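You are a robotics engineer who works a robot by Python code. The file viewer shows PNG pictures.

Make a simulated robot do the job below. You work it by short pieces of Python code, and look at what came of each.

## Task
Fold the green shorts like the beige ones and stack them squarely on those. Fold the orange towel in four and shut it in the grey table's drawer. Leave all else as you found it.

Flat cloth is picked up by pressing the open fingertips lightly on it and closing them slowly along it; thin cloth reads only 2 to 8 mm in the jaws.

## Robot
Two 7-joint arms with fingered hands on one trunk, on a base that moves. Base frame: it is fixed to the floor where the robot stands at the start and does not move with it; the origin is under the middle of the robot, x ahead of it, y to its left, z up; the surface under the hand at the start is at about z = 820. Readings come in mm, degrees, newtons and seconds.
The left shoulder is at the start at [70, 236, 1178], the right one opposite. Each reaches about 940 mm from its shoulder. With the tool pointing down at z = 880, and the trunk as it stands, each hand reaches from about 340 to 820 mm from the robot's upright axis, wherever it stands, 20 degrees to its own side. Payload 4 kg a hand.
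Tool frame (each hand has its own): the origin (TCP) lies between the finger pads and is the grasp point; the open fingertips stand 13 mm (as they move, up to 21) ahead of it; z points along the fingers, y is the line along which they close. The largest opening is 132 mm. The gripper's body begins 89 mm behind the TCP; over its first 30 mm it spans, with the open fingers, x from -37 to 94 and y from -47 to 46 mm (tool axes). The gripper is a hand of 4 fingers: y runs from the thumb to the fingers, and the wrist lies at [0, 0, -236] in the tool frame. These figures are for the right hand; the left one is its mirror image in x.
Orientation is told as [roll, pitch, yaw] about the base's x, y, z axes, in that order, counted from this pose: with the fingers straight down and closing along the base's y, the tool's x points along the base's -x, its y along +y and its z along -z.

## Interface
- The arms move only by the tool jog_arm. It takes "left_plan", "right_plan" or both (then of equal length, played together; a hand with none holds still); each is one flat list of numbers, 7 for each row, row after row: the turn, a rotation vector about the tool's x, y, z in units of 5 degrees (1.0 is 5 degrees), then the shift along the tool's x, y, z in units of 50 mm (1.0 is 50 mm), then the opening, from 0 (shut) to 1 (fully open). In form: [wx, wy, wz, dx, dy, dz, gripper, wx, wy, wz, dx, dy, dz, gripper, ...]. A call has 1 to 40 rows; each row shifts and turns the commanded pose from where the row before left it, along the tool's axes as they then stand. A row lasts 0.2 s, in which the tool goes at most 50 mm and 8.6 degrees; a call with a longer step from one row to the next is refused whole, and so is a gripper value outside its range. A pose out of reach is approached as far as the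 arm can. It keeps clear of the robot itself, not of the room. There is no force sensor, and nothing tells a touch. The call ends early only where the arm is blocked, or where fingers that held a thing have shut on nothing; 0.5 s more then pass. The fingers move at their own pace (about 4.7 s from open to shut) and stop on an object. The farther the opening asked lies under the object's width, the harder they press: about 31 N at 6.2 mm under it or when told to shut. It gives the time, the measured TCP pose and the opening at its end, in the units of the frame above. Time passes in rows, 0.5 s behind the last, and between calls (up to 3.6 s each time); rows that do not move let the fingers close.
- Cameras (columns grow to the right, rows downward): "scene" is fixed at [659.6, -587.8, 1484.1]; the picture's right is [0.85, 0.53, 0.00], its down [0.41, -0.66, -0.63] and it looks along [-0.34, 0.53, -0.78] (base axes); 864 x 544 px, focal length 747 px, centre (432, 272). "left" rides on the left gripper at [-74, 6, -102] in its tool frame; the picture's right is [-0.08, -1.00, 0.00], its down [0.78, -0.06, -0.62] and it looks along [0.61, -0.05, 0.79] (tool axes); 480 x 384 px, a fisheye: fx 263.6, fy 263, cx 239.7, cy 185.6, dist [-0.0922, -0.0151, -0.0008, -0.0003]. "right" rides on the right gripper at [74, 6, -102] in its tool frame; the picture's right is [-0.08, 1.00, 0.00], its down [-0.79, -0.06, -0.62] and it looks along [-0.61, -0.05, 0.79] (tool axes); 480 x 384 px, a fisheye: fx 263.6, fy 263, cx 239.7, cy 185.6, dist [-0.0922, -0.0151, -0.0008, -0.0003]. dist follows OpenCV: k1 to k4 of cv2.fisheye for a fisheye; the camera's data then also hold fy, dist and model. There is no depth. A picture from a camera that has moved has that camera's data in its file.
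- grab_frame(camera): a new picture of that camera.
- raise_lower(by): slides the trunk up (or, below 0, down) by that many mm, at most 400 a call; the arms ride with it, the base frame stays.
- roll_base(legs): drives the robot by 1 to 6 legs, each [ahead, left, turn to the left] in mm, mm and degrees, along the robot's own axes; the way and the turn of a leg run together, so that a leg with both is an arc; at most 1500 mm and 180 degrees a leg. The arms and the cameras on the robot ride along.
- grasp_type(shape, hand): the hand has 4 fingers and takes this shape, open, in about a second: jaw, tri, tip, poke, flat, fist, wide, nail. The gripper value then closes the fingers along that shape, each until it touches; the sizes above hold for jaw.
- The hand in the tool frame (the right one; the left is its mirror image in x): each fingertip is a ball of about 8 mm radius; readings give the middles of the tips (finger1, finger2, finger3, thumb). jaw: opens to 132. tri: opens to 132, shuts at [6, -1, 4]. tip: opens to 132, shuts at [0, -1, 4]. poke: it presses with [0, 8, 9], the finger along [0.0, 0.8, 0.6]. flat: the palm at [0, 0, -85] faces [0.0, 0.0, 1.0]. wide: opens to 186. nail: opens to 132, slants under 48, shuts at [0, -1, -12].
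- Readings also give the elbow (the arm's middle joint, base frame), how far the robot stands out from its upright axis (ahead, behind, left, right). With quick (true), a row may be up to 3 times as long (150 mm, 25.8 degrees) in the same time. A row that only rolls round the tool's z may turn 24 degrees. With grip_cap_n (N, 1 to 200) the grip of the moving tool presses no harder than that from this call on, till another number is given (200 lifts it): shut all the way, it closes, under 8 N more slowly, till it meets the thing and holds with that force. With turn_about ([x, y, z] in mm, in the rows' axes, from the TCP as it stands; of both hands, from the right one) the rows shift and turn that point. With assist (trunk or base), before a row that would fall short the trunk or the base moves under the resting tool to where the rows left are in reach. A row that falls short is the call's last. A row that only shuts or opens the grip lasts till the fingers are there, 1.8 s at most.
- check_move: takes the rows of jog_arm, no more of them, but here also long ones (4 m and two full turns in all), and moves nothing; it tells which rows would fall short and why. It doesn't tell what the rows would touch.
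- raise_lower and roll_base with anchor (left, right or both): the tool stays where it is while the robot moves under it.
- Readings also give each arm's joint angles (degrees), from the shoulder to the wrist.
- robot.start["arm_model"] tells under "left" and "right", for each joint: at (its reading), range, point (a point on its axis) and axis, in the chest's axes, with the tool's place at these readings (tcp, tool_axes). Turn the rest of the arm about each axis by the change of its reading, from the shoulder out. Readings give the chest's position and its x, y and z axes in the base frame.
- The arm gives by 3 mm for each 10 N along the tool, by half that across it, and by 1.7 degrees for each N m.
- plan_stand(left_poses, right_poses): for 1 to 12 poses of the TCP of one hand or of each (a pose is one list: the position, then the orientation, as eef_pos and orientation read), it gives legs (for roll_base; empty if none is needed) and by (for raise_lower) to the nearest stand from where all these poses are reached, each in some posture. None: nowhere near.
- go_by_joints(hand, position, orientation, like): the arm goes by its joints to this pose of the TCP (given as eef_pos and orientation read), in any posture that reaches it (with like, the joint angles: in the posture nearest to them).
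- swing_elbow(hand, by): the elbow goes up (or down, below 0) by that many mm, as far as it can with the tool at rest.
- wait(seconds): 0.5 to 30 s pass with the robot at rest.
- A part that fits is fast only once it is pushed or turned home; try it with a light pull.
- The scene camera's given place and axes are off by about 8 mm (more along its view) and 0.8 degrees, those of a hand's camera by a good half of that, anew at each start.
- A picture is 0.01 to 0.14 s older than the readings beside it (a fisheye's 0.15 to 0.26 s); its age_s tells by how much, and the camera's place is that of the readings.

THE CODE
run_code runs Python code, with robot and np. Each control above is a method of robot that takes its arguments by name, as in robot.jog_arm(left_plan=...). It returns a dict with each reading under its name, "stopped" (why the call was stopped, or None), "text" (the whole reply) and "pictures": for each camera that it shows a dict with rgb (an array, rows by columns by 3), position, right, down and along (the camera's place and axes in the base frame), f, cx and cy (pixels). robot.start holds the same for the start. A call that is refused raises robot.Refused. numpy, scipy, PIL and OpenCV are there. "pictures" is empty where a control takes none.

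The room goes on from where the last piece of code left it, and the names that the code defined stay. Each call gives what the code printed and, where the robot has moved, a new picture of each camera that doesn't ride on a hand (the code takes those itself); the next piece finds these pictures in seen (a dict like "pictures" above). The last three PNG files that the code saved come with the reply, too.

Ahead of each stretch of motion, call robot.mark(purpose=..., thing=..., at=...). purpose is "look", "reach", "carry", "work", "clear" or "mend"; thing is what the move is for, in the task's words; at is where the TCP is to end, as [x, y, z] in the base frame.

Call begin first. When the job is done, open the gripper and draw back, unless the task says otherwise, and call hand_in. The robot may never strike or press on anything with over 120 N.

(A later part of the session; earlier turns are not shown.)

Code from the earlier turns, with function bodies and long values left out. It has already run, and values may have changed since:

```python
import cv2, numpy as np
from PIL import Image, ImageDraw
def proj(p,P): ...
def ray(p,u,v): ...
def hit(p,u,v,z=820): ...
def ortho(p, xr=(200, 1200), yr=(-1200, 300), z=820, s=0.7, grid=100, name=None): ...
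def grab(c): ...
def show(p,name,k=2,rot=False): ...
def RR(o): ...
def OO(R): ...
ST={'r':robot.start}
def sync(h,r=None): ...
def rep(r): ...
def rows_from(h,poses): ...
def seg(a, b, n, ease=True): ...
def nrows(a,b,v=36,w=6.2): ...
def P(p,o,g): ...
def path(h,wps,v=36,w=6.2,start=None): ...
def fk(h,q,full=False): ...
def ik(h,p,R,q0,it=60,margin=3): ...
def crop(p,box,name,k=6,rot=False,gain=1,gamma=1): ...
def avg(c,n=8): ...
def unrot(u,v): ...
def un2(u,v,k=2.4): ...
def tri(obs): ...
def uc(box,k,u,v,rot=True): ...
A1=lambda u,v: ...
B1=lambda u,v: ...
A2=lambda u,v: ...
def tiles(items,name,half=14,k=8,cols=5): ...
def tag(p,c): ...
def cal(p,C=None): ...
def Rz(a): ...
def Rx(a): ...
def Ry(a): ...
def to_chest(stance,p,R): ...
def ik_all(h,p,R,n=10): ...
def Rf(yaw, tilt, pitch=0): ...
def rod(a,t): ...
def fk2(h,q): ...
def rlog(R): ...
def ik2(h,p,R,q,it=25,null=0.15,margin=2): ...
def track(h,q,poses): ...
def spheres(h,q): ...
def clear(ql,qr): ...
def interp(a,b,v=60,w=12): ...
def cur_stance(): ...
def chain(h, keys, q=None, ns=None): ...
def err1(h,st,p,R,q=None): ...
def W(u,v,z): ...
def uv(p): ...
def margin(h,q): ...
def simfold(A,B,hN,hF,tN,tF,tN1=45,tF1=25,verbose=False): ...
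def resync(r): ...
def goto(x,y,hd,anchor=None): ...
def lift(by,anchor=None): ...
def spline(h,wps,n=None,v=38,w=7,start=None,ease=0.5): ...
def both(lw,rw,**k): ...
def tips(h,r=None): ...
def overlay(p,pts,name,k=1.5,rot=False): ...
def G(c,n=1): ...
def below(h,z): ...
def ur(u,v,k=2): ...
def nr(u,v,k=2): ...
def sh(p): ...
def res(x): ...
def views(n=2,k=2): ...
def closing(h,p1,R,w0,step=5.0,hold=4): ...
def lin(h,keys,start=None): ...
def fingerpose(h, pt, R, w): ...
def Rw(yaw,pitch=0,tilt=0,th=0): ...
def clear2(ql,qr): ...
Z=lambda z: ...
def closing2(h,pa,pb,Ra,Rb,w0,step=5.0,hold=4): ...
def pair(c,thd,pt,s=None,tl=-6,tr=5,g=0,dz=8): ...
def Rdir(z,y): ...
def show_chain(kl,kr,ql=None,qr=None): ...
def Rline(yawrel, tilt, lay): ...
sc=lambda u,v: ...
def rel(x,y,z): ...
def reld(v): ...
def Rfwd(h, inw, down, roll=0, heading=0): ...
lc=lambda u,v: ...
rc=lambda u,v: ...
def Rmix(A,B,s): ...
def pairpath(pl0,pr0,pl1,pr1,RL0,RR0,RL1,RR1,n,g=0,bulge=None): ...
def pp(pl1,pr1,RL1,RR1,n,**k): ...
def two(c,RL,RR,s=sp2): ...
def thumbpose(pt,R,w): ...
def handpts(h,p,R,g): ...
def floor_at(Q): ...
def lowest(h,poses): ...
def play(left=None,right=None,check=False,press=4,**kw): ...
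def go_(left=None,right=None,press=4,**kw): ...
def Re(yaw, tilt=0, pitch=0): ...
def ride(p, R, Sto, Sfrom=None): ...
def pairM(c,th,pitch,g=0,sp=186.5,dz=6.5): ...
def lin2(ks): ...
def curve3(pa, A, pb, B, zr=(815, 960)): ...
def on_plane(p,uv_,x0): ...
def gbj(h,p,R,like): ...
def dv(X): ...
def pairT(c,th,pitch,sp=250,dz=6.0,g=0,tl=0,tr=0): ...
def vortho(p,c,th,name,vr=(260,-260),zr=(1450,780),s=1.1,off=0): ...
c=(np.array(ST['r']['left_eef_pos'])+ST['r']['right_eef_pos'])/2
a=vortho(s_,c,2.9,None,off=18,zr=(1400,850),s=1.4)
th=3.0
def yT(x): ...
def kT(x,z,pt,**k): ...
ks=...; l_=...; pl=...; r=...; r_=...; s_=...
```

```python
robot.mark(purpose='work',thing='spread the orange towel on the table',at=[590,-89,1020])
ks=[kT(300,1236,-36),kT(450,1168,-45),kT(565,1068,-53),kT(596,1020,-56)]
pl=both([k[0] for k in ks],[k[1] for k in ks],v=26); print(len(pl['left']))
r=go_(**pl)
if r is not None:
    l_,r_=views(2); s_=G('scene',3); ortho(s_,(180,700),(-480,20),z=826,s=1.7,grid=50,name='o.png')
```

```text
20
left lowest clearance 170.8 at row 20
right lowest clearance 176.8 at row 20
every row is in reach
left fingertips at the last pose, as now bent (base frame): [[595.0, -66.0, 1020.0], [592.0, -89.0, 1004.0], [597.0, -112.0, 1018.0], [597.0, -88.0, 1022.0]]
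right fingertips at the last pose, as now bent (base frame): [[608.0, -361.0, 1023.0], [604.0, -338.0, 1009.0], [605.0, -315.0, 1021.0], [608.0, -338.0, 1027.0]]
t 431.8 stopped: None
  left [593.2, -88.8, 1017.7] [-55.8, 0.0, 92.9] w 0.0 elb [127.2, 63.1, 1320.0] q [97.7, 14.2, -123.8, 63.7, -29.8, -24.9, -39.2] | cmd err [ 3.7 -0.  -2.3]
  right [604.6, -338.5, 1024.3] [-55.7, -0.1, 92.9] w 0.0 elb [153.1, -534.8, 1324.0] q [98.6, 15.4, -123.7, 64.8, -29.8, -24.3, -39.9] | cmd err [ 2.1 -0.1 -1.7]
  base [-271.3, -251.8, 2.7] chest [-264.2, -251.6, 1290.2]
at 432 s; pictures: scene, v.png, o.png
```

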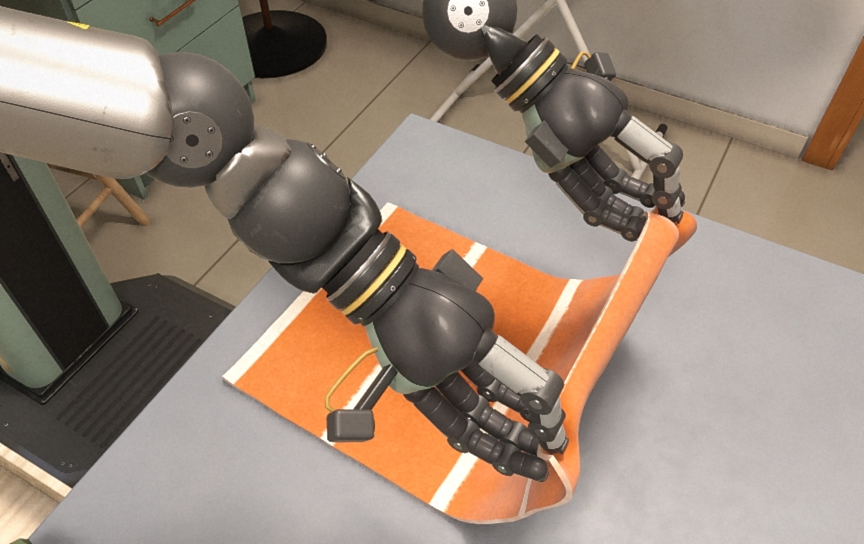

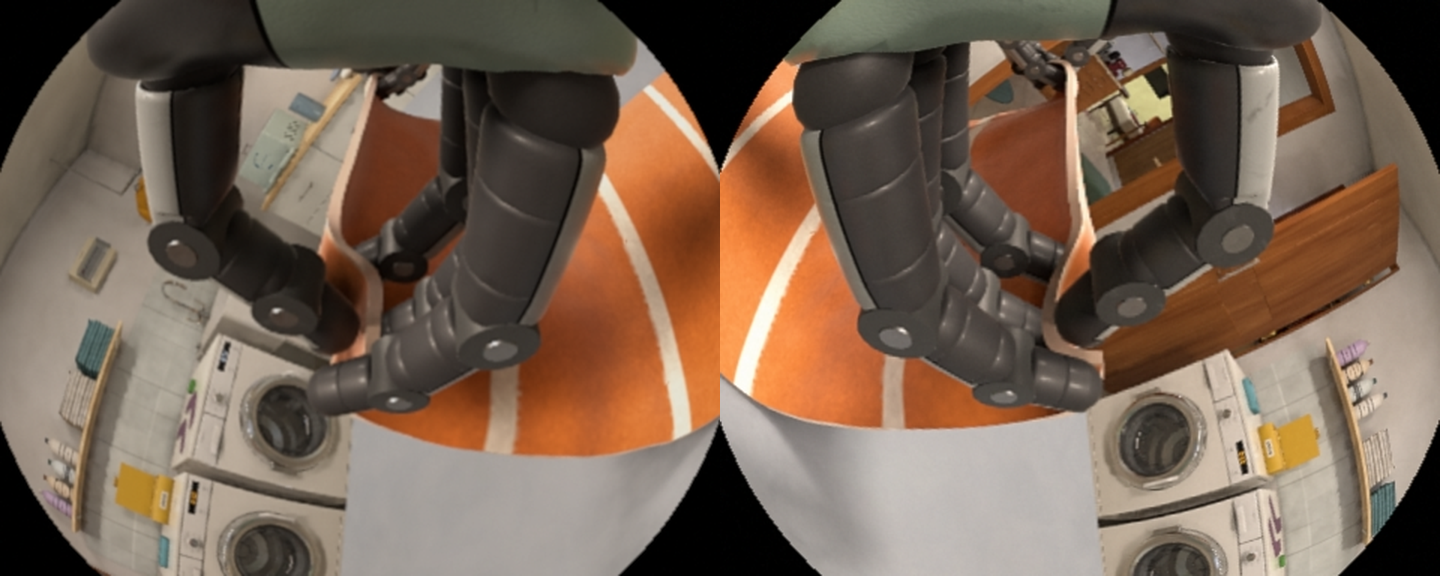

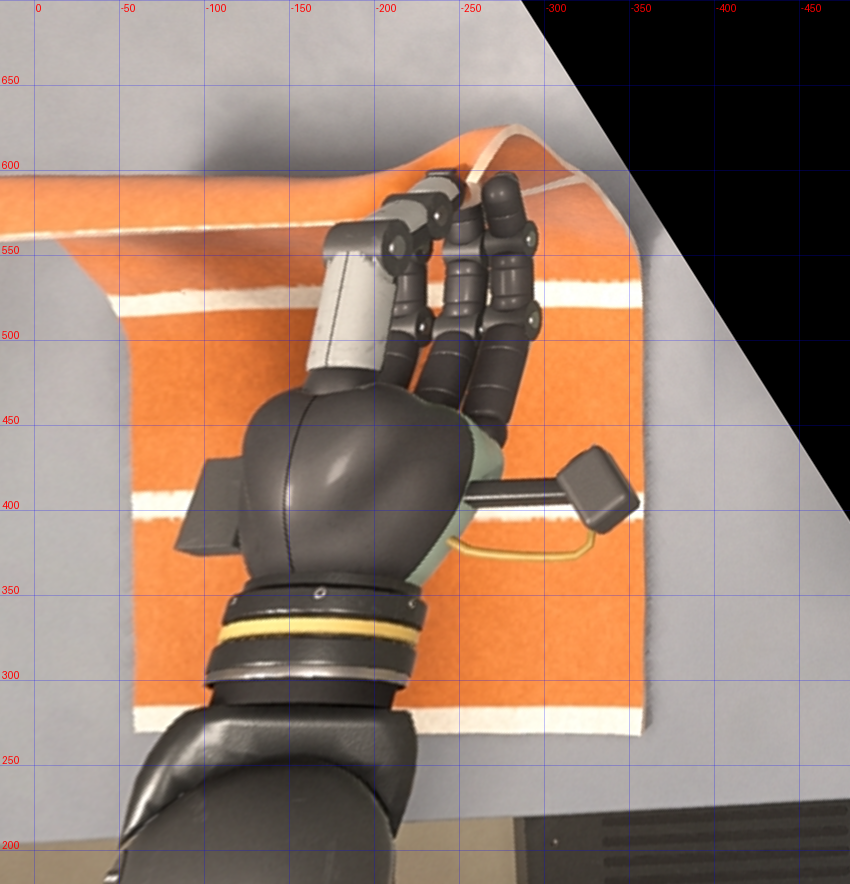

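```python
robot.mark(purpose='work',thing='fold the orange towel in half',at=[290,-84,885])
ks=[pairT([505,-213,1040],1.5,-54),pairT([400,-211,985],0.5,-50),pairT([335,-210,925],0,-47),pairT([300,-210,880],0,-45)]
pl=both([k[0] for k in ks],[k[1] for k in ks],v=22); print(len(pl['left']))
r=go_(**pl)
if r is not None:
    l_,r_=views(3); s_=G('scene',3); ortho(s_,(180,700),(-480,20),z=830,s=1.7,grid=50,name='o.png')
```

```text
17
left lowest clearance 36.3 at row 17
right lowest clearance 42.3 at row 17
every row is in reach
left fingertips at the last pose, as now bent (base frame): [[307.0, -62.0, 879.0], [300.0, -85.0, 864.0], [307.0, -108.0, 878.0], [309.0, -85.0, 881.0]]
right fingertips at the last pose, as now bent (base frame): [[304.0, -358.0, 883.0], [298.0, -335.0, 870.0], [303.0, -312.0, 881.0], [306.0, -335.0, 886.0]]
t 436.5 stopped: None
  left [302.8, -84.8, 878.1] [-45.0, 0.3, 89.9] w 0.0 elb [78.9, 177.0, 1271.0] q [89.8, 34.7, -124.8, 115.0, -36.1, -56.2, -29.9] | cmd err [ 2.8  0.2 -1.9]
  right [302.7, -334.6, 884.2] [-44.9, 0.2, 89.9] w 0.0 elb [147.0, -572.9, 1279.1] q [91.1, 21.9, -123.4, 113.0, -59.5, -56.5, 0.8] | cmd err [ 2.7  0.4 -1.8]
  base [-271.3, -251.8, 2.7] chest [-266.0, -251.2, 1289.7]
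at 437 s; pictures: scene, v.png, o.png
```

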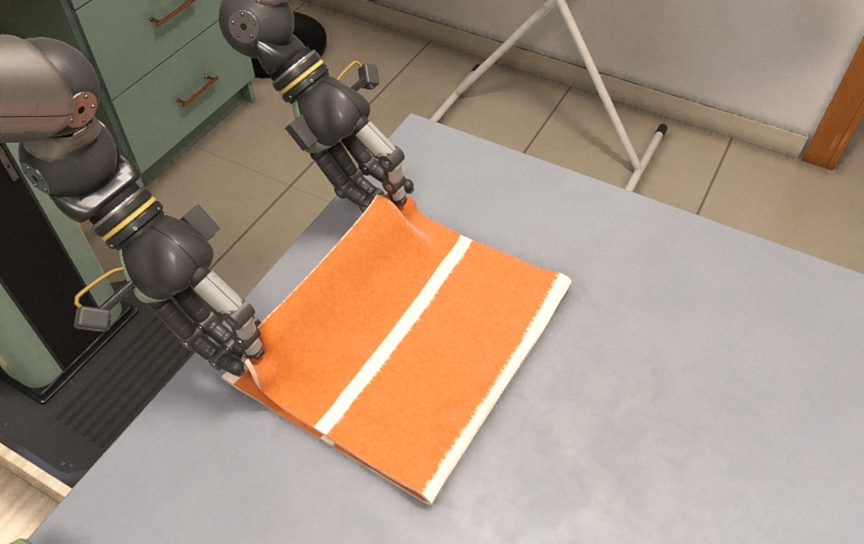

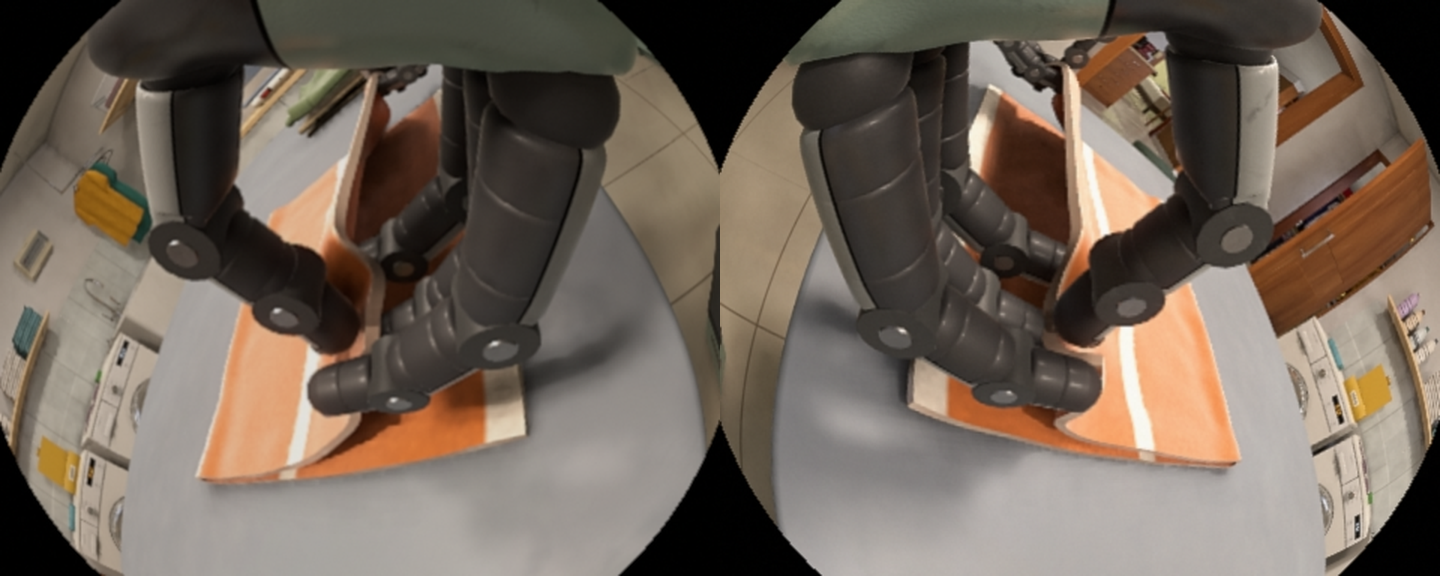

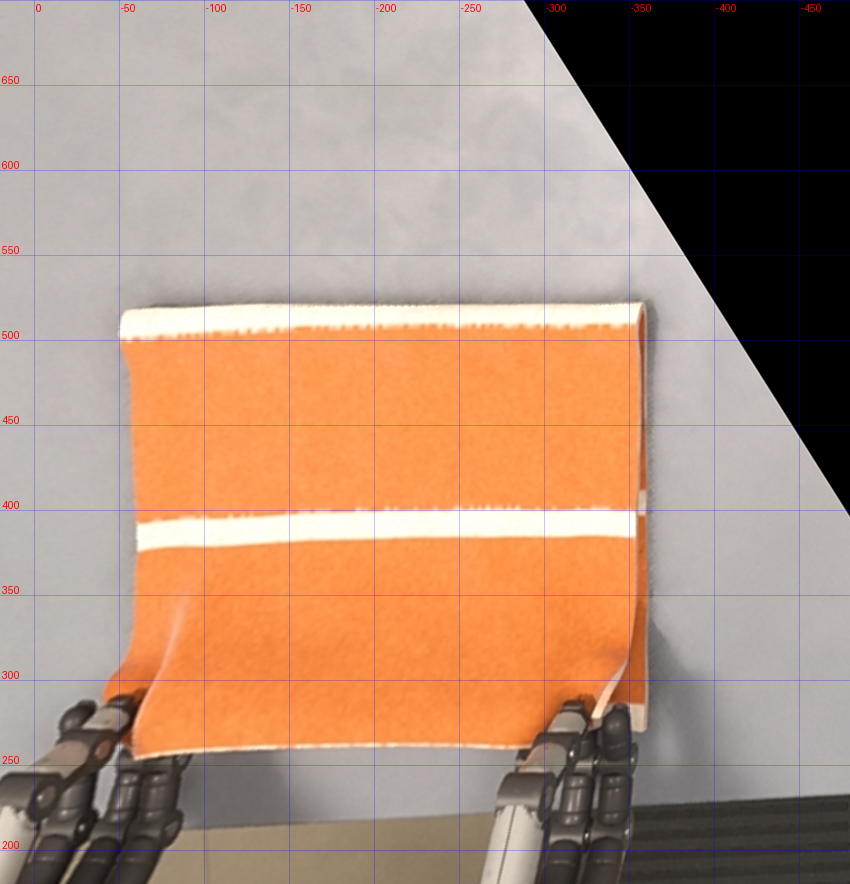

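```python
def kk(x,z,pt,g=0): 
    a,b=pairT([x,-208,z],0,pt,sp=253,g=g); return (a[0]+[-4,0,0],a[1],g),b
pl=lin2([(kk(286,860,-45),2),(kk(281,853,-45),1)])
r=go_(**pl,quiet=True)
robot.mark(purpose='clear',thing='orange towel',at=[240,-82,900])
go=26/132
pl=lin2([(kk(282,859,-44,go),3),(kk(262,858,-42,go),2),(kk(238,862,-38,go),2),(kk(238,905,-28,.6),3)])
r=go_(**pl)
if r is not None:
    l_,r_=views(2); s_=G('scene',3); ortho(s_,(180,700),(-480,20),z=831,s=1.7,grid=50,name='o.png')
```

```text
left lowest clearance 9.3 at row 3
right lowest clearance 15.3 at row 3
every row is in reach
left fingertips at the last pose, as now bent (base frame): [[284.0, -59.0, 852.0], [277.0, -82.0, 837.0], [284.0, -105.0, 851.0], [286.0, -82.0, 854.0]]
right fingertips at the last pose, as now bent (base frame): [[285.0, -357.0, 856.0], [279.0, -334.0, 843.0], [284.0, -311.0, 854.0], [287.0, -334.0, 860.0]]
left lowest clearance 5.9 at row 1
right lowest clearance 11.9 at row 1
every row is in reach
left fingertips at the last pose, as now bent (base frame): [[241.0, -58.0, 903.0], [230.0, -81.0, 891.0], [240.0, -104.0, 902.0], [243.0, -81.0, 905.0]]
right fingertips at the last pose, as now bent (base frame): [[241.0, -357.0, 908.0], [232.0, -334.0, 897.0], [240.0, -311.0, 906.0], [244.0, -334.0, 910.0]]
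t 440.0 stopped: None
  left [236.6, -81.0, 903.4] [-28.1, -0.1, 89.8] w 76.6 elb [70.9, 188.9, 1280.0] q [90.1, 37.7, -110.6, 121.8, -66.2, -38.3, -13.1] | cmd err [ 2.6  0.5 -1.6]
  right [240.2, -334.1, 910.0] [-27.9, 0.2, 90.1] w 76.3 elb [142.0, -589.9, 1303.8] q [94.7, 25.1, -114.2, 120.2, -71.8, -35.2, 6.6] | cmd err [ 2.2  0.4 -1. ]
  base [-271.3, -251.8, 2.7] chest [-266.5, -251.5, 1290.0]
at 440 s; pictures: scene, v.png, o.png
```

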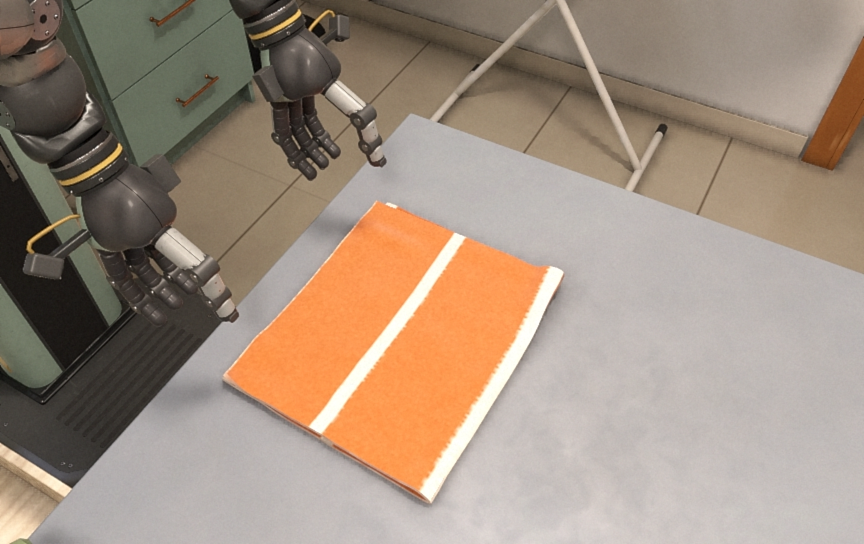

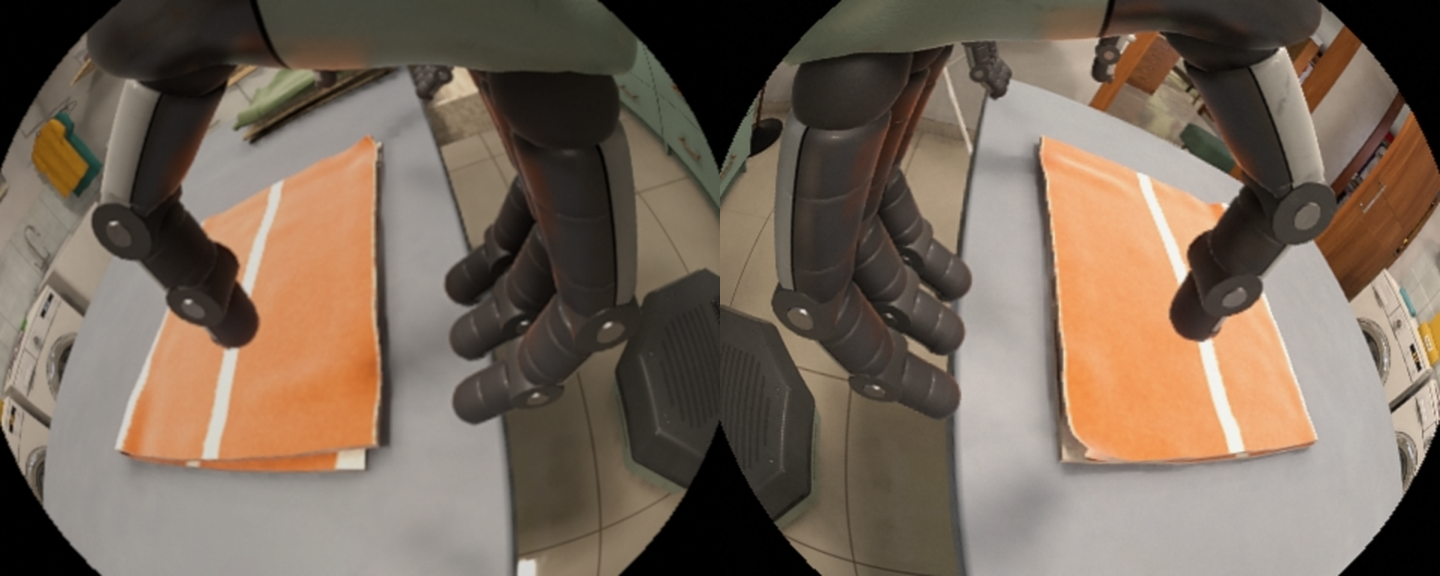

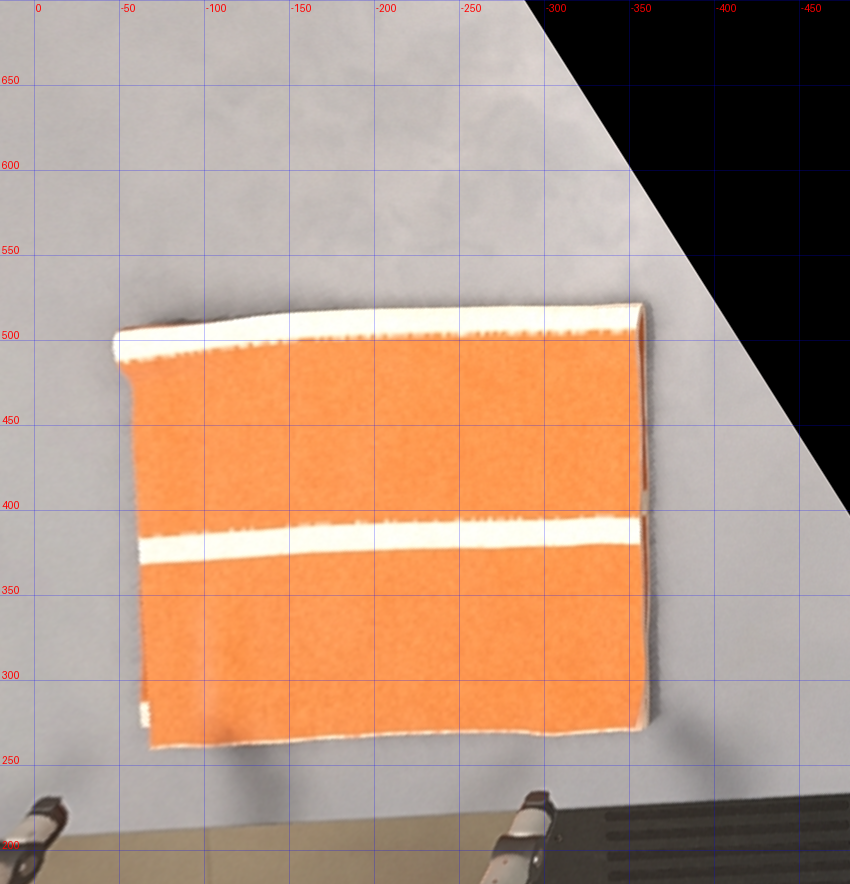

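```python
TL=np.array([480,-210,0.]); TR=np.array([309,-212,0.]); RZ=Rw(0,0,0,0.7)
S0=cur_stance()
for SD in [(-65,110,-35,1290),(-110,40,-27,1290),(-20,130,-42,1290),(-100,90,-35,1290)]:
    print(SD); cm=(TL+TR)/2; SE=(-400,-712,3.2,1290)
    pa=ride(TL+Z(900),RZ,SD[:3]); pb=ride(TR+Z(905),RZ,SD[:3])
    k=pairM(cm+Z(1025),SD[2],-15,sp=171)
    ke=[pairM([185,-688,900],3.2,-35,sp=171),pairM([205,-687,842],3.2,-40,sp=171),pairM([116,-692,775],3.2,-20,sp=171),pairM([85,-694,900],3.2,-20,sp=171)]
    kl=[(S0,*pa),(SD,TL+Z(840),RZ),(SD,TL+Z(980),RZ),(SD,k[0][0],k[0][1])]+[(SE,a[0][0],a[0][1]) for a in ke]
    kr=[(S0,*pb),(SD,TR+Z(846),RZ),(SD,TR+Z(986),RZ),(SD,k[1][0],k[1][1])]+[(SE,a[1][0],a[1][1]) for a in ke]
    show_chain(kl,kr)
```

```text
(-65, 110, -35, 1290)
  L [  93.    3. -115.   57.  -70.   16.  -88.] 1 0  R [  94.   17. -109.   98.  -72.    2.   45.] 0 0 (27, (9, 9))
  L [  86.   -0. -118.   49.  -66.   15.  -91.] 0 0  R [  89.   15. -113.   92.  -67.   -2.   42.] 0 0 (25, (8, 9))
  L [ 100.    4. -113.   59.  -76.   20.  -88.] 0 0  R [ 105.   17. -108.  101.  -74.   11.   47.] 0 0 (31, (8, 9))
  L [ 107.   23. -106.  103.  -75.   -1.  -11.] 0 0  R [ 117.   20. -118.  105.  -64.    5.   -7.] 0 0 (47, (9, 9))
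  L [  94.   20. -118.  105.  -59.  -38.   -8.] 0 0  R [  99.   21. -124.  108.  -54.  -36.   -7.] 0 0 (55, (11, 11))
  L [  84.   20. -119.   98.  -47.  -48.  -19.] 0 0  R [  88.   22. -124.  101.  -45.  -46.  -18.] 0 0 (55, (11, 11))
  L [  76.   21. -112.   96.  -58.  -35.  -18.] 0 0  R [  80.   23. -116.   99.  -55.  -33.  -18.] 0 0 (55, (11, 11))
  L [  88.   24. -106.  115.  -76.  -28.    1.] 0 0  R [  91.   27. -108.  117.  -74.  -27.   -1.] 0 0 (47, (9, 9))
(-110, 40, -27, 1290)
  L [  93.    0. -117.   53.  -70.   18.  -97.] 0 0  R [  94.   15. -109.   97.  -72.    2.   54.] 0 0 (15, (8, 9))
  L [  86.   -3. -120.   43.  -66.   18. -101.] 0 0  R [  89.   13. -113.   91.  -66.   -1.   51.] 0 0 (7, (8, 9))
  L [ 100.    1. -115.   55.  -76.   22.  -98.] 0 0  R [ 105.   15. -108.  100.  -74.   12.   57.] 0 0 (18, (8, 9))
  L [ 107.   24. -106.  103.  -75.   -1.  -12.] 0 0  R [ 117.   19. -119.  104.  -63.    6.   -7.] 0 0 (47, (9, 9))
  L [  94.   20. -118.  105.  -59.  -38.   -8.] 0 0  R [ 100.   20. -125.  108.  -54.  -35.   -6.] 1 1 (55, (11, 11))
  L [  84.   20. -119.   98.  -47.  -48.  -19.] 0 0  R [  89.   21. -124.  101.  -44.  -46.  -18.] 0 0 (55, (11, 11))
  L [  76.   21. -112.   96.  -58.  -35.  -18.] 0 0  R [  80.   23. -117.   99.  -55.  -33.  -18.] 0 0 (55, (11, 11))
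  L [  88.   24. -106.  115.  -76.  -28.    1.] 0 0  R [  91.   27. -108.  117.  -73.  -27.   -1.] 0 0 (47, (9, 9))
(-20, 130, -42, 1290)
  L [  94.   12. -113.   72.  -70.   10.  -76.] 0 0  R [  94.   15. -109.  100.  -72.    1.   42.] 0 0 (35, (9, 9))
  L [  88.   10. -115.   65.  -66.    8.  -79.] 0 0  R [  89.   13. -113.   95.  -66.   -2.   38.] 0 0 (34, (9, 9))
  L [ 102.   13. -111.   74.  -75.   16.  -76.] 0 0  R [ 105.   16. -108.  104.  -73.   11.   45.] 0 0 (37, (9, 9))
  L [ 109.   28. -108.  111.  -74.   -2.   -8.] 0 0  R [ 117.   18. -117.  108.  -65.    4.   -1.] 0 0 (48, (9, 9))
  L [  94.   20. -118.  106.  -59.  -38.   -8.] 0 0  R [ 100.   20. -125.  108.  -54.  -35.   -6.] 1 1 (55, (11, 11))
  L [  85.   20. -120.   98.  -47.  -48.  -19.] 0 0  R [  89.   21. -124.  101.  -44.  -46.  -18.] 0 0 (55, (11, 11))
  L [  76.   21. -113.   96.  -57.  -35.  -18.] 0 0  R [  80.   23. -117.   99.  -55.  -33.  -18.] 0 0 (55, (11, 11))
  L [  88.   23. -106.  115.  -76.  -28.    1.] 0 0  R [  91.   27. -108.  117.  -73.  -27.   -1.] 0 0 (47, (9, 9))
(-100, 90, -35, 1290)
  L [  93.    6. -116.   55.  -70.   17.  -93.] 1 0  R [  93.   10. -108.   90.  -72.    3.   44.] 0 0 (23, (8, 9))
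  L [  86.    2. -119.   46.  -66.   17.  -96.] 0 0  R [  88.    8. -112.   84.  -67.    1.   40.] 0 0 (17, (8, 9))
  L [ 100.    6. -114.   57.  -76.   21.  -93.] 0 0  R [ 104.   11. -108.   93.  -74.   13.   46.] 0 0 (24, (8, 9))
  L [ 106.   28. -106.  102.  -75.   -2.  -17.] 0 0  R [ 116.   14. -118.   98.  -63.    7.   -7.] 0 0 (47, (9, 9))
  L [  92.   21. -116.  105.  -60.  -39.   -9.] 0 0  R [ 100.   20. -126.  108.  -53.  -35.   -6.] 1 1 (55, (11, 11))
  L [  83.   21. -118.   98.  -48.  -48.  -20.] 0 0  R [  89.   21. -125.  101.  -44.  -46.  -17.] 0 0 (55, (11, 11))
  L [  75.   21. -111.   96.  -58.  -35.  -19.] 0 0  R [  80.   23. -117.   99.  -55.  -33.  -17.] 0 0 (55, (11, 11))
  L [  88.   24. -105.  115.  -77.  -28.    0.] 0 0  R [  91.   27. -109.  118.  -73.  -27.   -0.] 0 0 (47, (9, 9))
at 440 s; pictures: none, as the robot has not moved
```

```python
import inspect
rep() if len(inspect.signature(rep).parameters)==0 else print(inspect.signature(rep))
l_,r_=views(3) if False else (None,None)
```

```text
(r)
at 440 s; pictures: none, as the robot has not moved
```

```python
rep(ST['r'])
s=G('scene',3)
Image.fromarray(s['rgb']).save('s.png')
ortho(s,(150,650),(-500,50),z=830,s=1.6,grid=50,name='o.png')
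l_,r_=views(3)
```

```text
t 440.0 stopped: None
  left [236.6, -81.0, 903.4] [-28.1, -0.1, 89.8] w 76.6 elb [70.9, 188.9, 1280.0] q [90.1, 37.7, -110.6, 121.8, -66.2, -38.3, -13.1] | cmd err [ 2.6  0.5 -1.6]
  right [240.2, -334.1, 910.0] [-27.9, 0.2, 90.1] w 76.3 elb [142.0, -589.9, 1303.8] q [94.7, 25.1, -114.2, 120.2, -71.8, -35.2, 6.6] | cmd err [ 2.2  0.4 -1. ]
  base [-271.3, -251.8, 2.7] chest [-266.5, -251.5, 1290.0]
at 440 s; pictures: s.png, o.png, v.png
```

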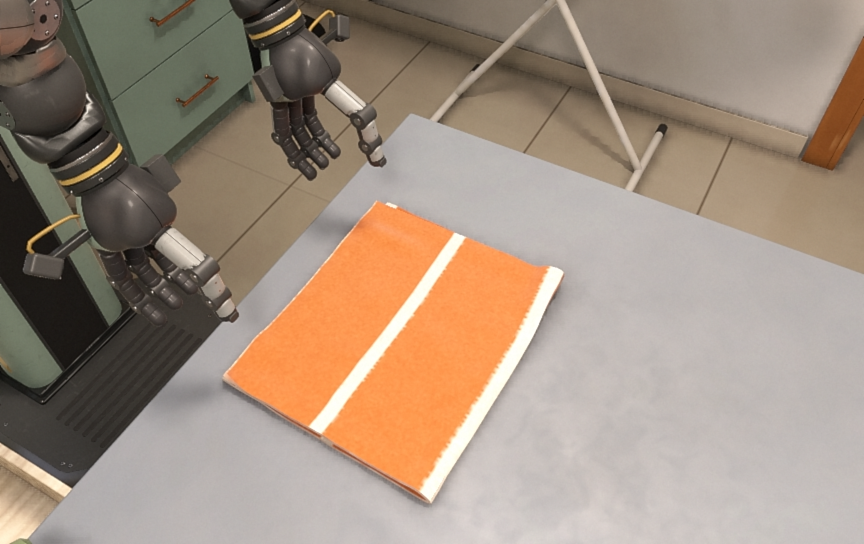

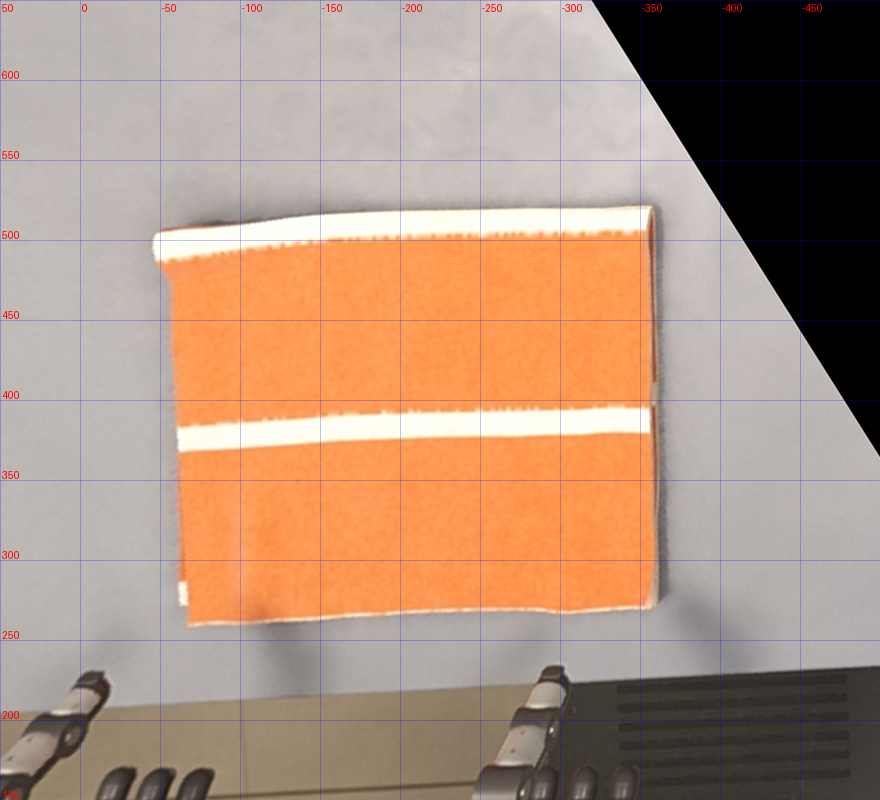

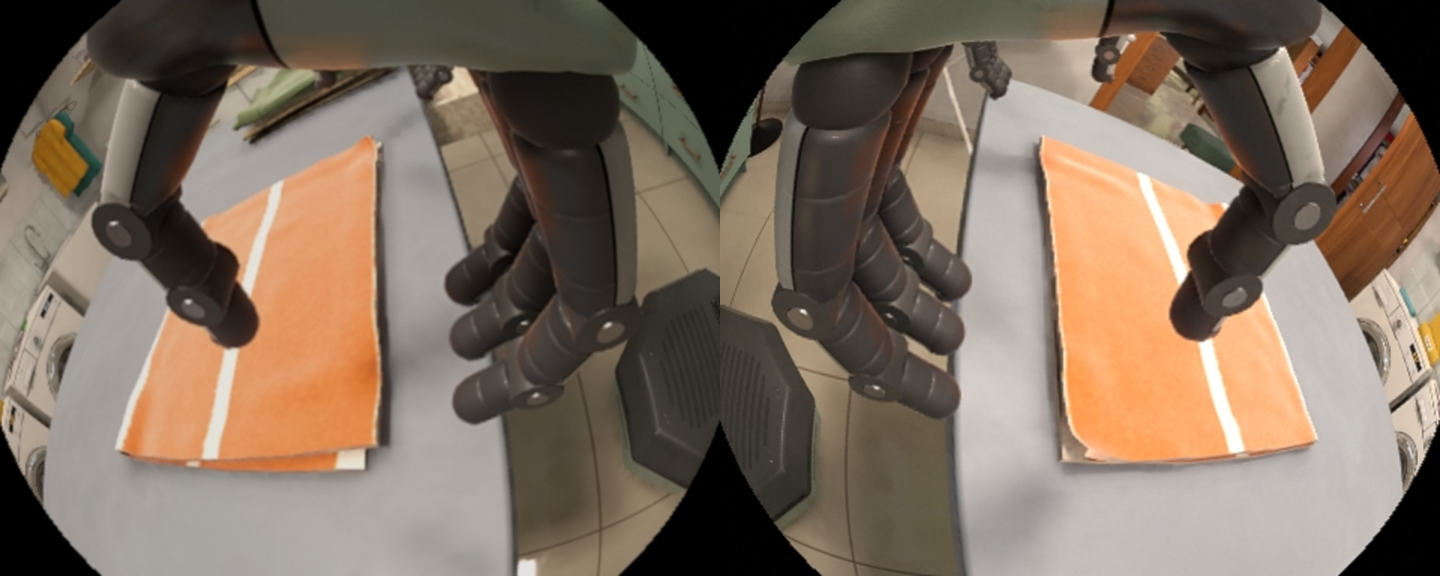

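```python
TL=np.array([478,-209,0.]);TR=np.array([308,-212,0.]);RZ=Rw(0,0,0,1.0); D=(-20,130,-42); w0=85
pl,Rl=ride(TL+Z(900),RZ,D); pr,Rr=ride(TR+Z(906),RZ,D)
print(pl,OO(Rl),pr,OO(Rr))
plan=both([P(pl,Rl,w0/132)],[P(pr,Rr,w0/132)])
print(len(plan['left']))
r=play(**plan,check=True); print(r['text'][:600])
st=cur_stance(); print(st)
kl=[(st,p,R) for p,R,g in plan['left']]; kr=[(st,p,R) for p,R,g in plan['right']]
ql,qr=show_chain(kl,kr)
sD=(D[0]+4,D[1]-3,D[2],1290)
show_chain([(sD,TL+Z(843),RZ),(sD,TL+Z(1025),RZ)],[(sD,TR+Z(849),RZ),(sD,TR+Z(1031),RZ)],ql,qr)
print({k:v for k,v in ST['r'].items() if k not in('pictures','text')})
```

```text
[ 321.12894224 -142.47045964  900.        ] [ 0.   0.  45.7] [ 202.40321579 -264.17995754  906.        ] [ 0.   0.  45.7]
8
left lowest clearance 49.3 at row 2
right lowest clearance 71.5 at row 8
every row is in reach
left fingertips at the last pose, as now bent (base frame): [[307.0, -93.0, 894.0], [290.0, -110.0, 894.0], [275.0, -127.0, 894.0], [358.0, -176.0, 895.0]]
right fingertips at the last pose, as now bent (base frame): [[155.0, -248.0, 899.0], [171.0, -231.0, 899.0], [188.0, -216.0, 899.0], [238.0, -297.0, 900.0]]
every row is in reach
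left fingertips at the last pose, as now bent (base frame): [[307.0, -93.0, 894.0], [290.0, -110.0, 894.0], [275.0, -127.0, 894.0], [358.0, -176.0, 895.0]]
right fingertips at the last pose, as now bent (base frame): [[155.0, -248.0, 899.0], [171.0, -231.0, 899.0], [188.0, -216.0, 899.0], [238.0, -297.0, 900.0]]
(-266.5, -251.5, 2.7, 1290.0)
  L [  90.   37. -110.  119.  -66.  -34.  -18.] 0 0  R [  95.   24. -114.  119.  -72.  -32.   10.] 0 0 (125, (9, 9))
  L [  90.   36. -109.  115.  -65.  -28.  -26.] 0 0  R [  95.   22. -113.  117.  -73.  -27.   16.] 0 0 (111, (9, 9))
  L [  91.   33. -108.  109.  -65.  -22.  -35.] 0 0  R [  96.   20. -113.  114.  -73.  -21.   21.] 0 0 (94, (9, 9))
  L [  92.   30. -108.  102.  -66.  -14.  -44.] 0 0  R [  96.   18. -112.  111.  -73.  -15.   27.] 0 0 (77, (9, 9))
  L [  92.   26. -108.   94.  -67.   -7.  -54.] 0 0  R [  96.   17. -111.  107.  -72.   -9.   32.] 0 0 (61, (9, 9))
  L [  93.   21. -109.   86.  -68.    0.  -63.] 0 0  R [  96.   16. -111.  104.  -72.   -4.   36.] 0 0 (48, (9, 9))
  L [  93.   16. -111.   79.  -69.    6.  -70.] 0 0  R [  96.   15. -111.  102.  -71.   -1.   40.] 0 0 (40, (9, 9))
  L [  94.   12. -113.   73.  -70.   10.  -76.] 0 0  R [  96.   15. -111.  101.  -70.    2.   42.] 0 0 (35, (9, 9))
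  L [  88.   10. -115.   68.  -66.    8.  -77.] 0 0  R [  90.   13. -115.   96.  -65.   -2.   40.] 0 0 (34, (9, 9))
  L [ 107.   13. -112.   77.  -77.   20.  -74.] 0 0  R [ 112.   16. -107.  106.  -74.   17.   46.] 0 0 (37, (9, 9))
{'stopped': None, 't': 440.0, 'left_eef_pos': [236.6, -81.0, 903.4], 'left_orientation': [-28.1, -0.1, 89.8], 'left_grip_width': 76.6, 'left_shape': 'jaw', 'left_fingertips': [[-22.7, 46.8, 4.3], [-0.2, 48.2, 5.7], [22.4, 46.0, 5.0], [-0.2, -48.4, 4.4]], 'left_joint angles': [90.1, 37.7, -110.6, 121.8, -66.2, -38.3, -13.1], 'left_elbow': [70.9, 188.9, 1280.0], 'right_eef_pos': [240.2, -334.1, 910.0], 'right_orientation': [-27.9, 0.2, 90.1], 'right_grip_width': 76.3, 'right_shape': 'jaw', 'right_fingertips': [[23.5, 47.7, 4.8], [0.1, 47.1, 5.4], [-23.6, 45.8, 5.1], [0.2, -46.6, 4.1]], 'right_joint angles': [94.7, 25.1, -114.2, 120.2, -71.8, -35.2, 6.6], 'right_elbow': [142.0, -589.9, 1303.8], "left joints allow a turn about the tool's z of": [170.0, -190.0], "right joints allow a turn about the tool's z of": [170.0, -190.0], 'trunk travel left (down, up)': [-770.0, 170.0], 'robot x, y, heading': [-271.3, -251.8, 2.7], 'stands out': [570.0, 290.0, 500.0, 430.0], 'chest position': [-266.5, -251.5, 1290.0], 'chest axes': [[0.9989, 0.0472, -0.0036], [-0.0472, 0.9989, -0.0002], [0.0036, 0.0004, 1.0]]}
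at 440 s; pictures: scene
```

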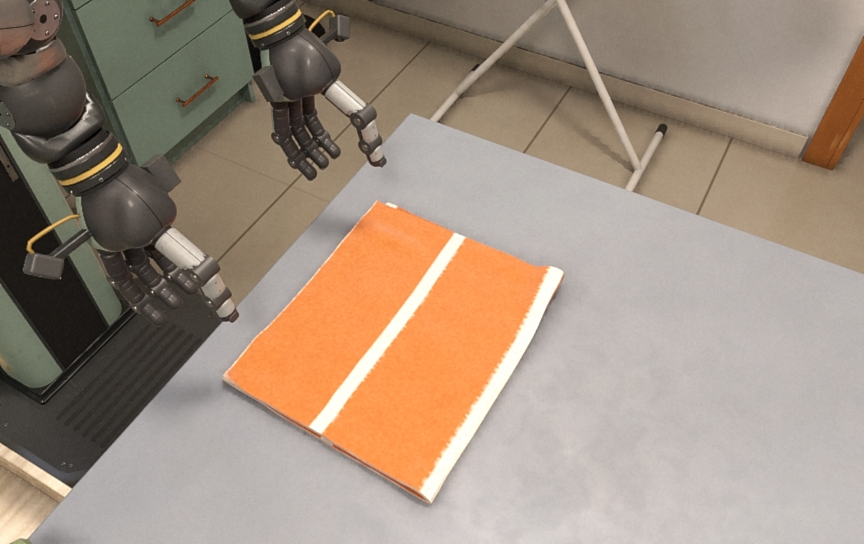

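```python
robot.mark(purpose='reach',thing='orange towel',at=[478,-209,843])
r=play(**plan)
r=goto(*D)
s=G('scene',3)
l_,r_=views(2)
print(tips('left'),tips('right'))
```

```text
t 442.1 stopped: None
  left [323.4, -142.5, 898.1] [-0.1, 0.2, 45.8] w 83.6 elb [130.0, 51.9, 1303.1] q [93.7, 12.9, -112.5, 73.3, -69.9, 9.5, -75.5] | cmd err [ 2.3 -0.  -1.9]
  right [204.8, -263.7, 904.1] [0.2, 0.0, 45.7] w 83.6 elb [155.0, -525.1, 1319.0] q [96.3, 14.4, -111.6, 101.0, -69.1, 2.2, 42.9] | cmd err [ 2.4  0.5 -1.9]
  base [-271.3, -251.8, 2.7] chest [-265.5, -251.7, 1292.6]
t 444.7 stopped: None
  left [481.3, -212.6, 898.3] [-0.3, 0.2, 1.5] w 83.6 elb [478.1, 60.1, 1303.7] q [93.8, 12.8, -112.5, 73.3, -69.9, 9.4, -75.3] | cmd err [0. 0. 0.]
  right [311.0, -215.6, 904.7] [0.0, 0.0, 1.3] w 83.6 elb [90.9, -370.0, 1320.0] q [96.4, 14.6, -111.5, 101.3, -69.1, 2.0, 43.0] | cmd err [0. 0. 0.]
  base [-18.3, 127.9, -41.5] chest [-14.4, 123.1, 1292.8]
[[ 502.56863028 -162.04808212  893.85939586]
 [ 479.95677264 -162.04628232  892.73516678]
 [ 457.48262103 -163.33554282  892.71737357]
 [ 482.73982431 -264.30183267  894.27043376]] [[ 286.76931031 -166.03697268  900.2       ]
 [ 309.75204666 -165.0152927   900.5       ]
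 [ 332.76654527 -165.39325238  899.9       ]
 [ 312.07069215 -267.18898737  900.6       ]]
at 445 s; pictures: scene, v.png
```

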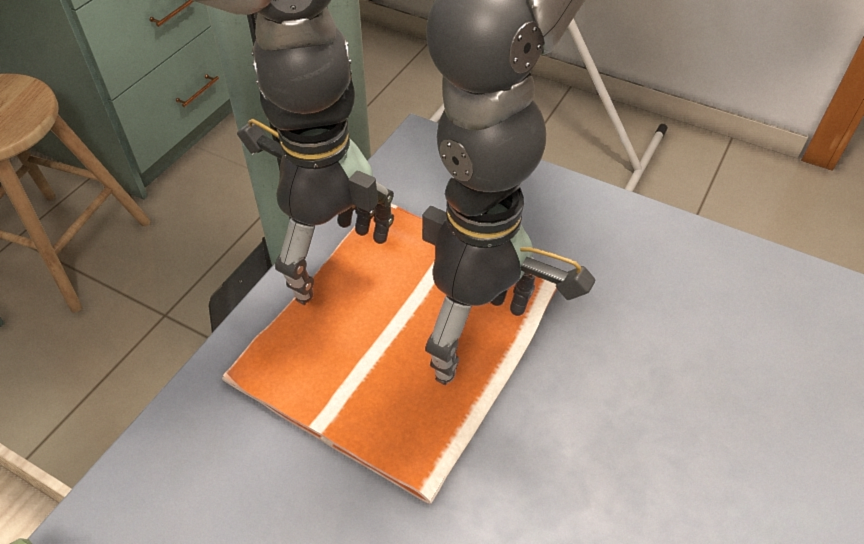

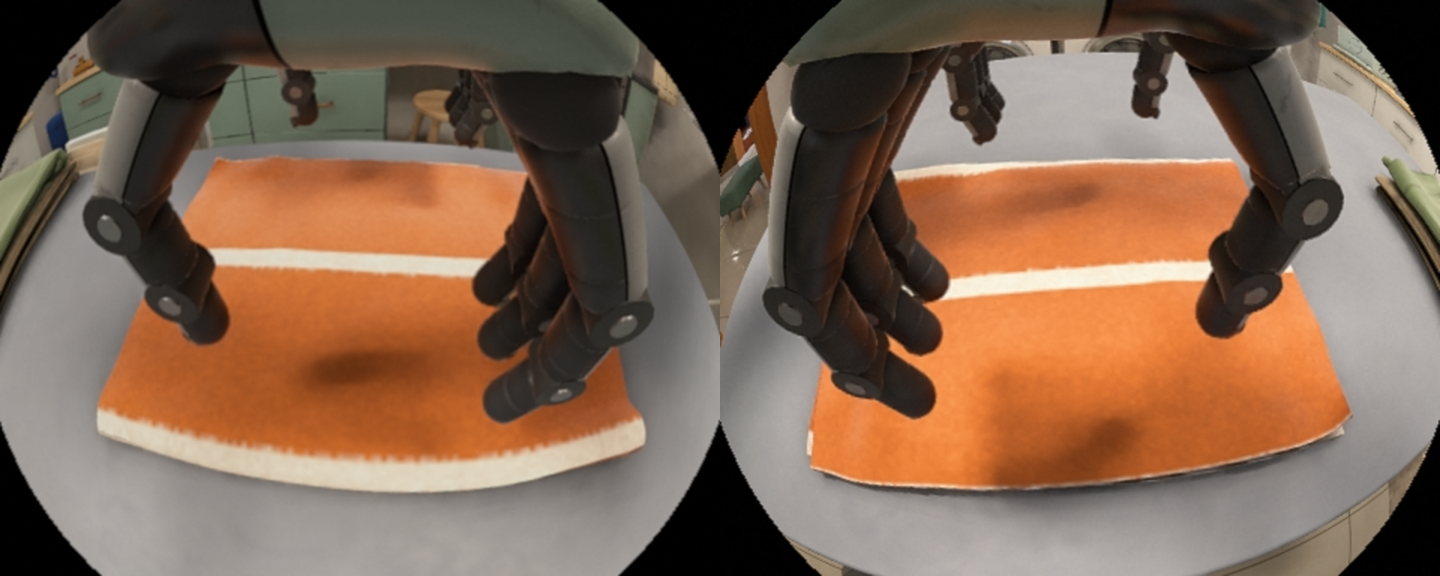

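```python
a=ortho(l_,(230,560),(-400,-20),z=830,s=2,grid=50)
b=ortho(r_,(230,560),(-400,-20),z=836,s=2,grid=50)
I=Image.new('RGB',(a.width*2,a.height)); I.paste(a,(0,0)); I.paste(b,(a.width,0)); I.save('o.png')
```

```text
at 445 s; pictures: o.png
```

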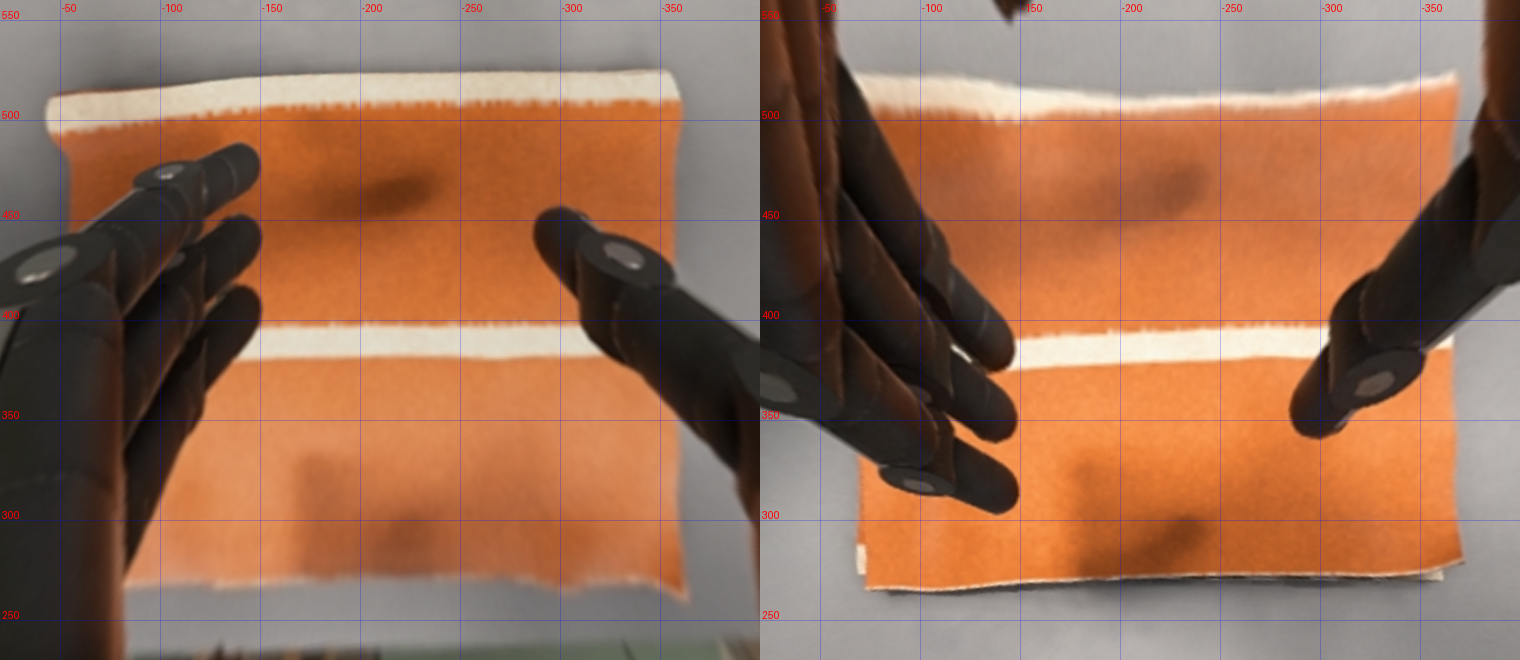

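```python
TL=np.array([481,-207,0.]);TR=np.array([308,-216,0.]);RZ=Rw(0,0,0,0.5)
plan=both([P(TL+Z(843),RZ,w0/132)],[P(TR+Z(849),RZ,w0/132)],v=14,ease=0.9)
print(len(plan['left']))
r=go_(**plan)
print(tips('left'),tips('right'))
l_,r_=views(2)
```

```text
4
left lowest clearance 8.0 at row 4
right lowest clearance 14.0 at row 4
every row is in reach
left fingertips at the last pose, as now bent (base frame): [[503.0, -158.0, 839.0], [480.0, -159.0, 839.0], [457.0, -159.0, 839.0], [481.0, -261.0, 840.0]]
right fingertips at the last pose, as now bent (base frame): [[284.0, -168.0, 844.0], [307.0, -168.0, 844.0], [330.0, -167.0, 844.0], [308.0, -270.0, 845.0]]
t 446.5 stopped: None
  left [479.7, -208.3, 843.9] [0.1, 0.1, 0.4] w 83.6 elb [472.9, 55.9, 1270.9] q [88.6, 11.7, -115.0, 69.6, -65.7, 7.2, -78.1] | cmd err [-1.3 -1.3  0.9]
  right [306.3, -217.1, 849.3] [0.3, 0.0, 0.5] w 83.6 elb [96.1, -367.1, 1282.1] q [90.4, 13.4, -114.4, 97.1, -65.6, -2.5, 40.9] | cmd err [-1.7 -1.1  0.3]
  base [-21.4, 122.6, -41.8] chest [-17.9, 120.5, 1292.7]
[[ 501.94329904 -158.1364116   839.84783435]
 [ 479.33758832 -157.69212364  838.68832963]
 [ 456.84287989 -158.54901034  838.62637809]
 [ 480.15321342 -259.990512    839.50960523]] [[ 282.76348053 -167.18061642  845.06238347]
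 [ 305.75825526 -166.48150272  845.36499734]
 [ 328.76520585 -167.17760434  844.7602932 ]
 [ 306.65009953 -268.67673396  844.92988047]]
at 447 s; pictures: scene, v.png
```

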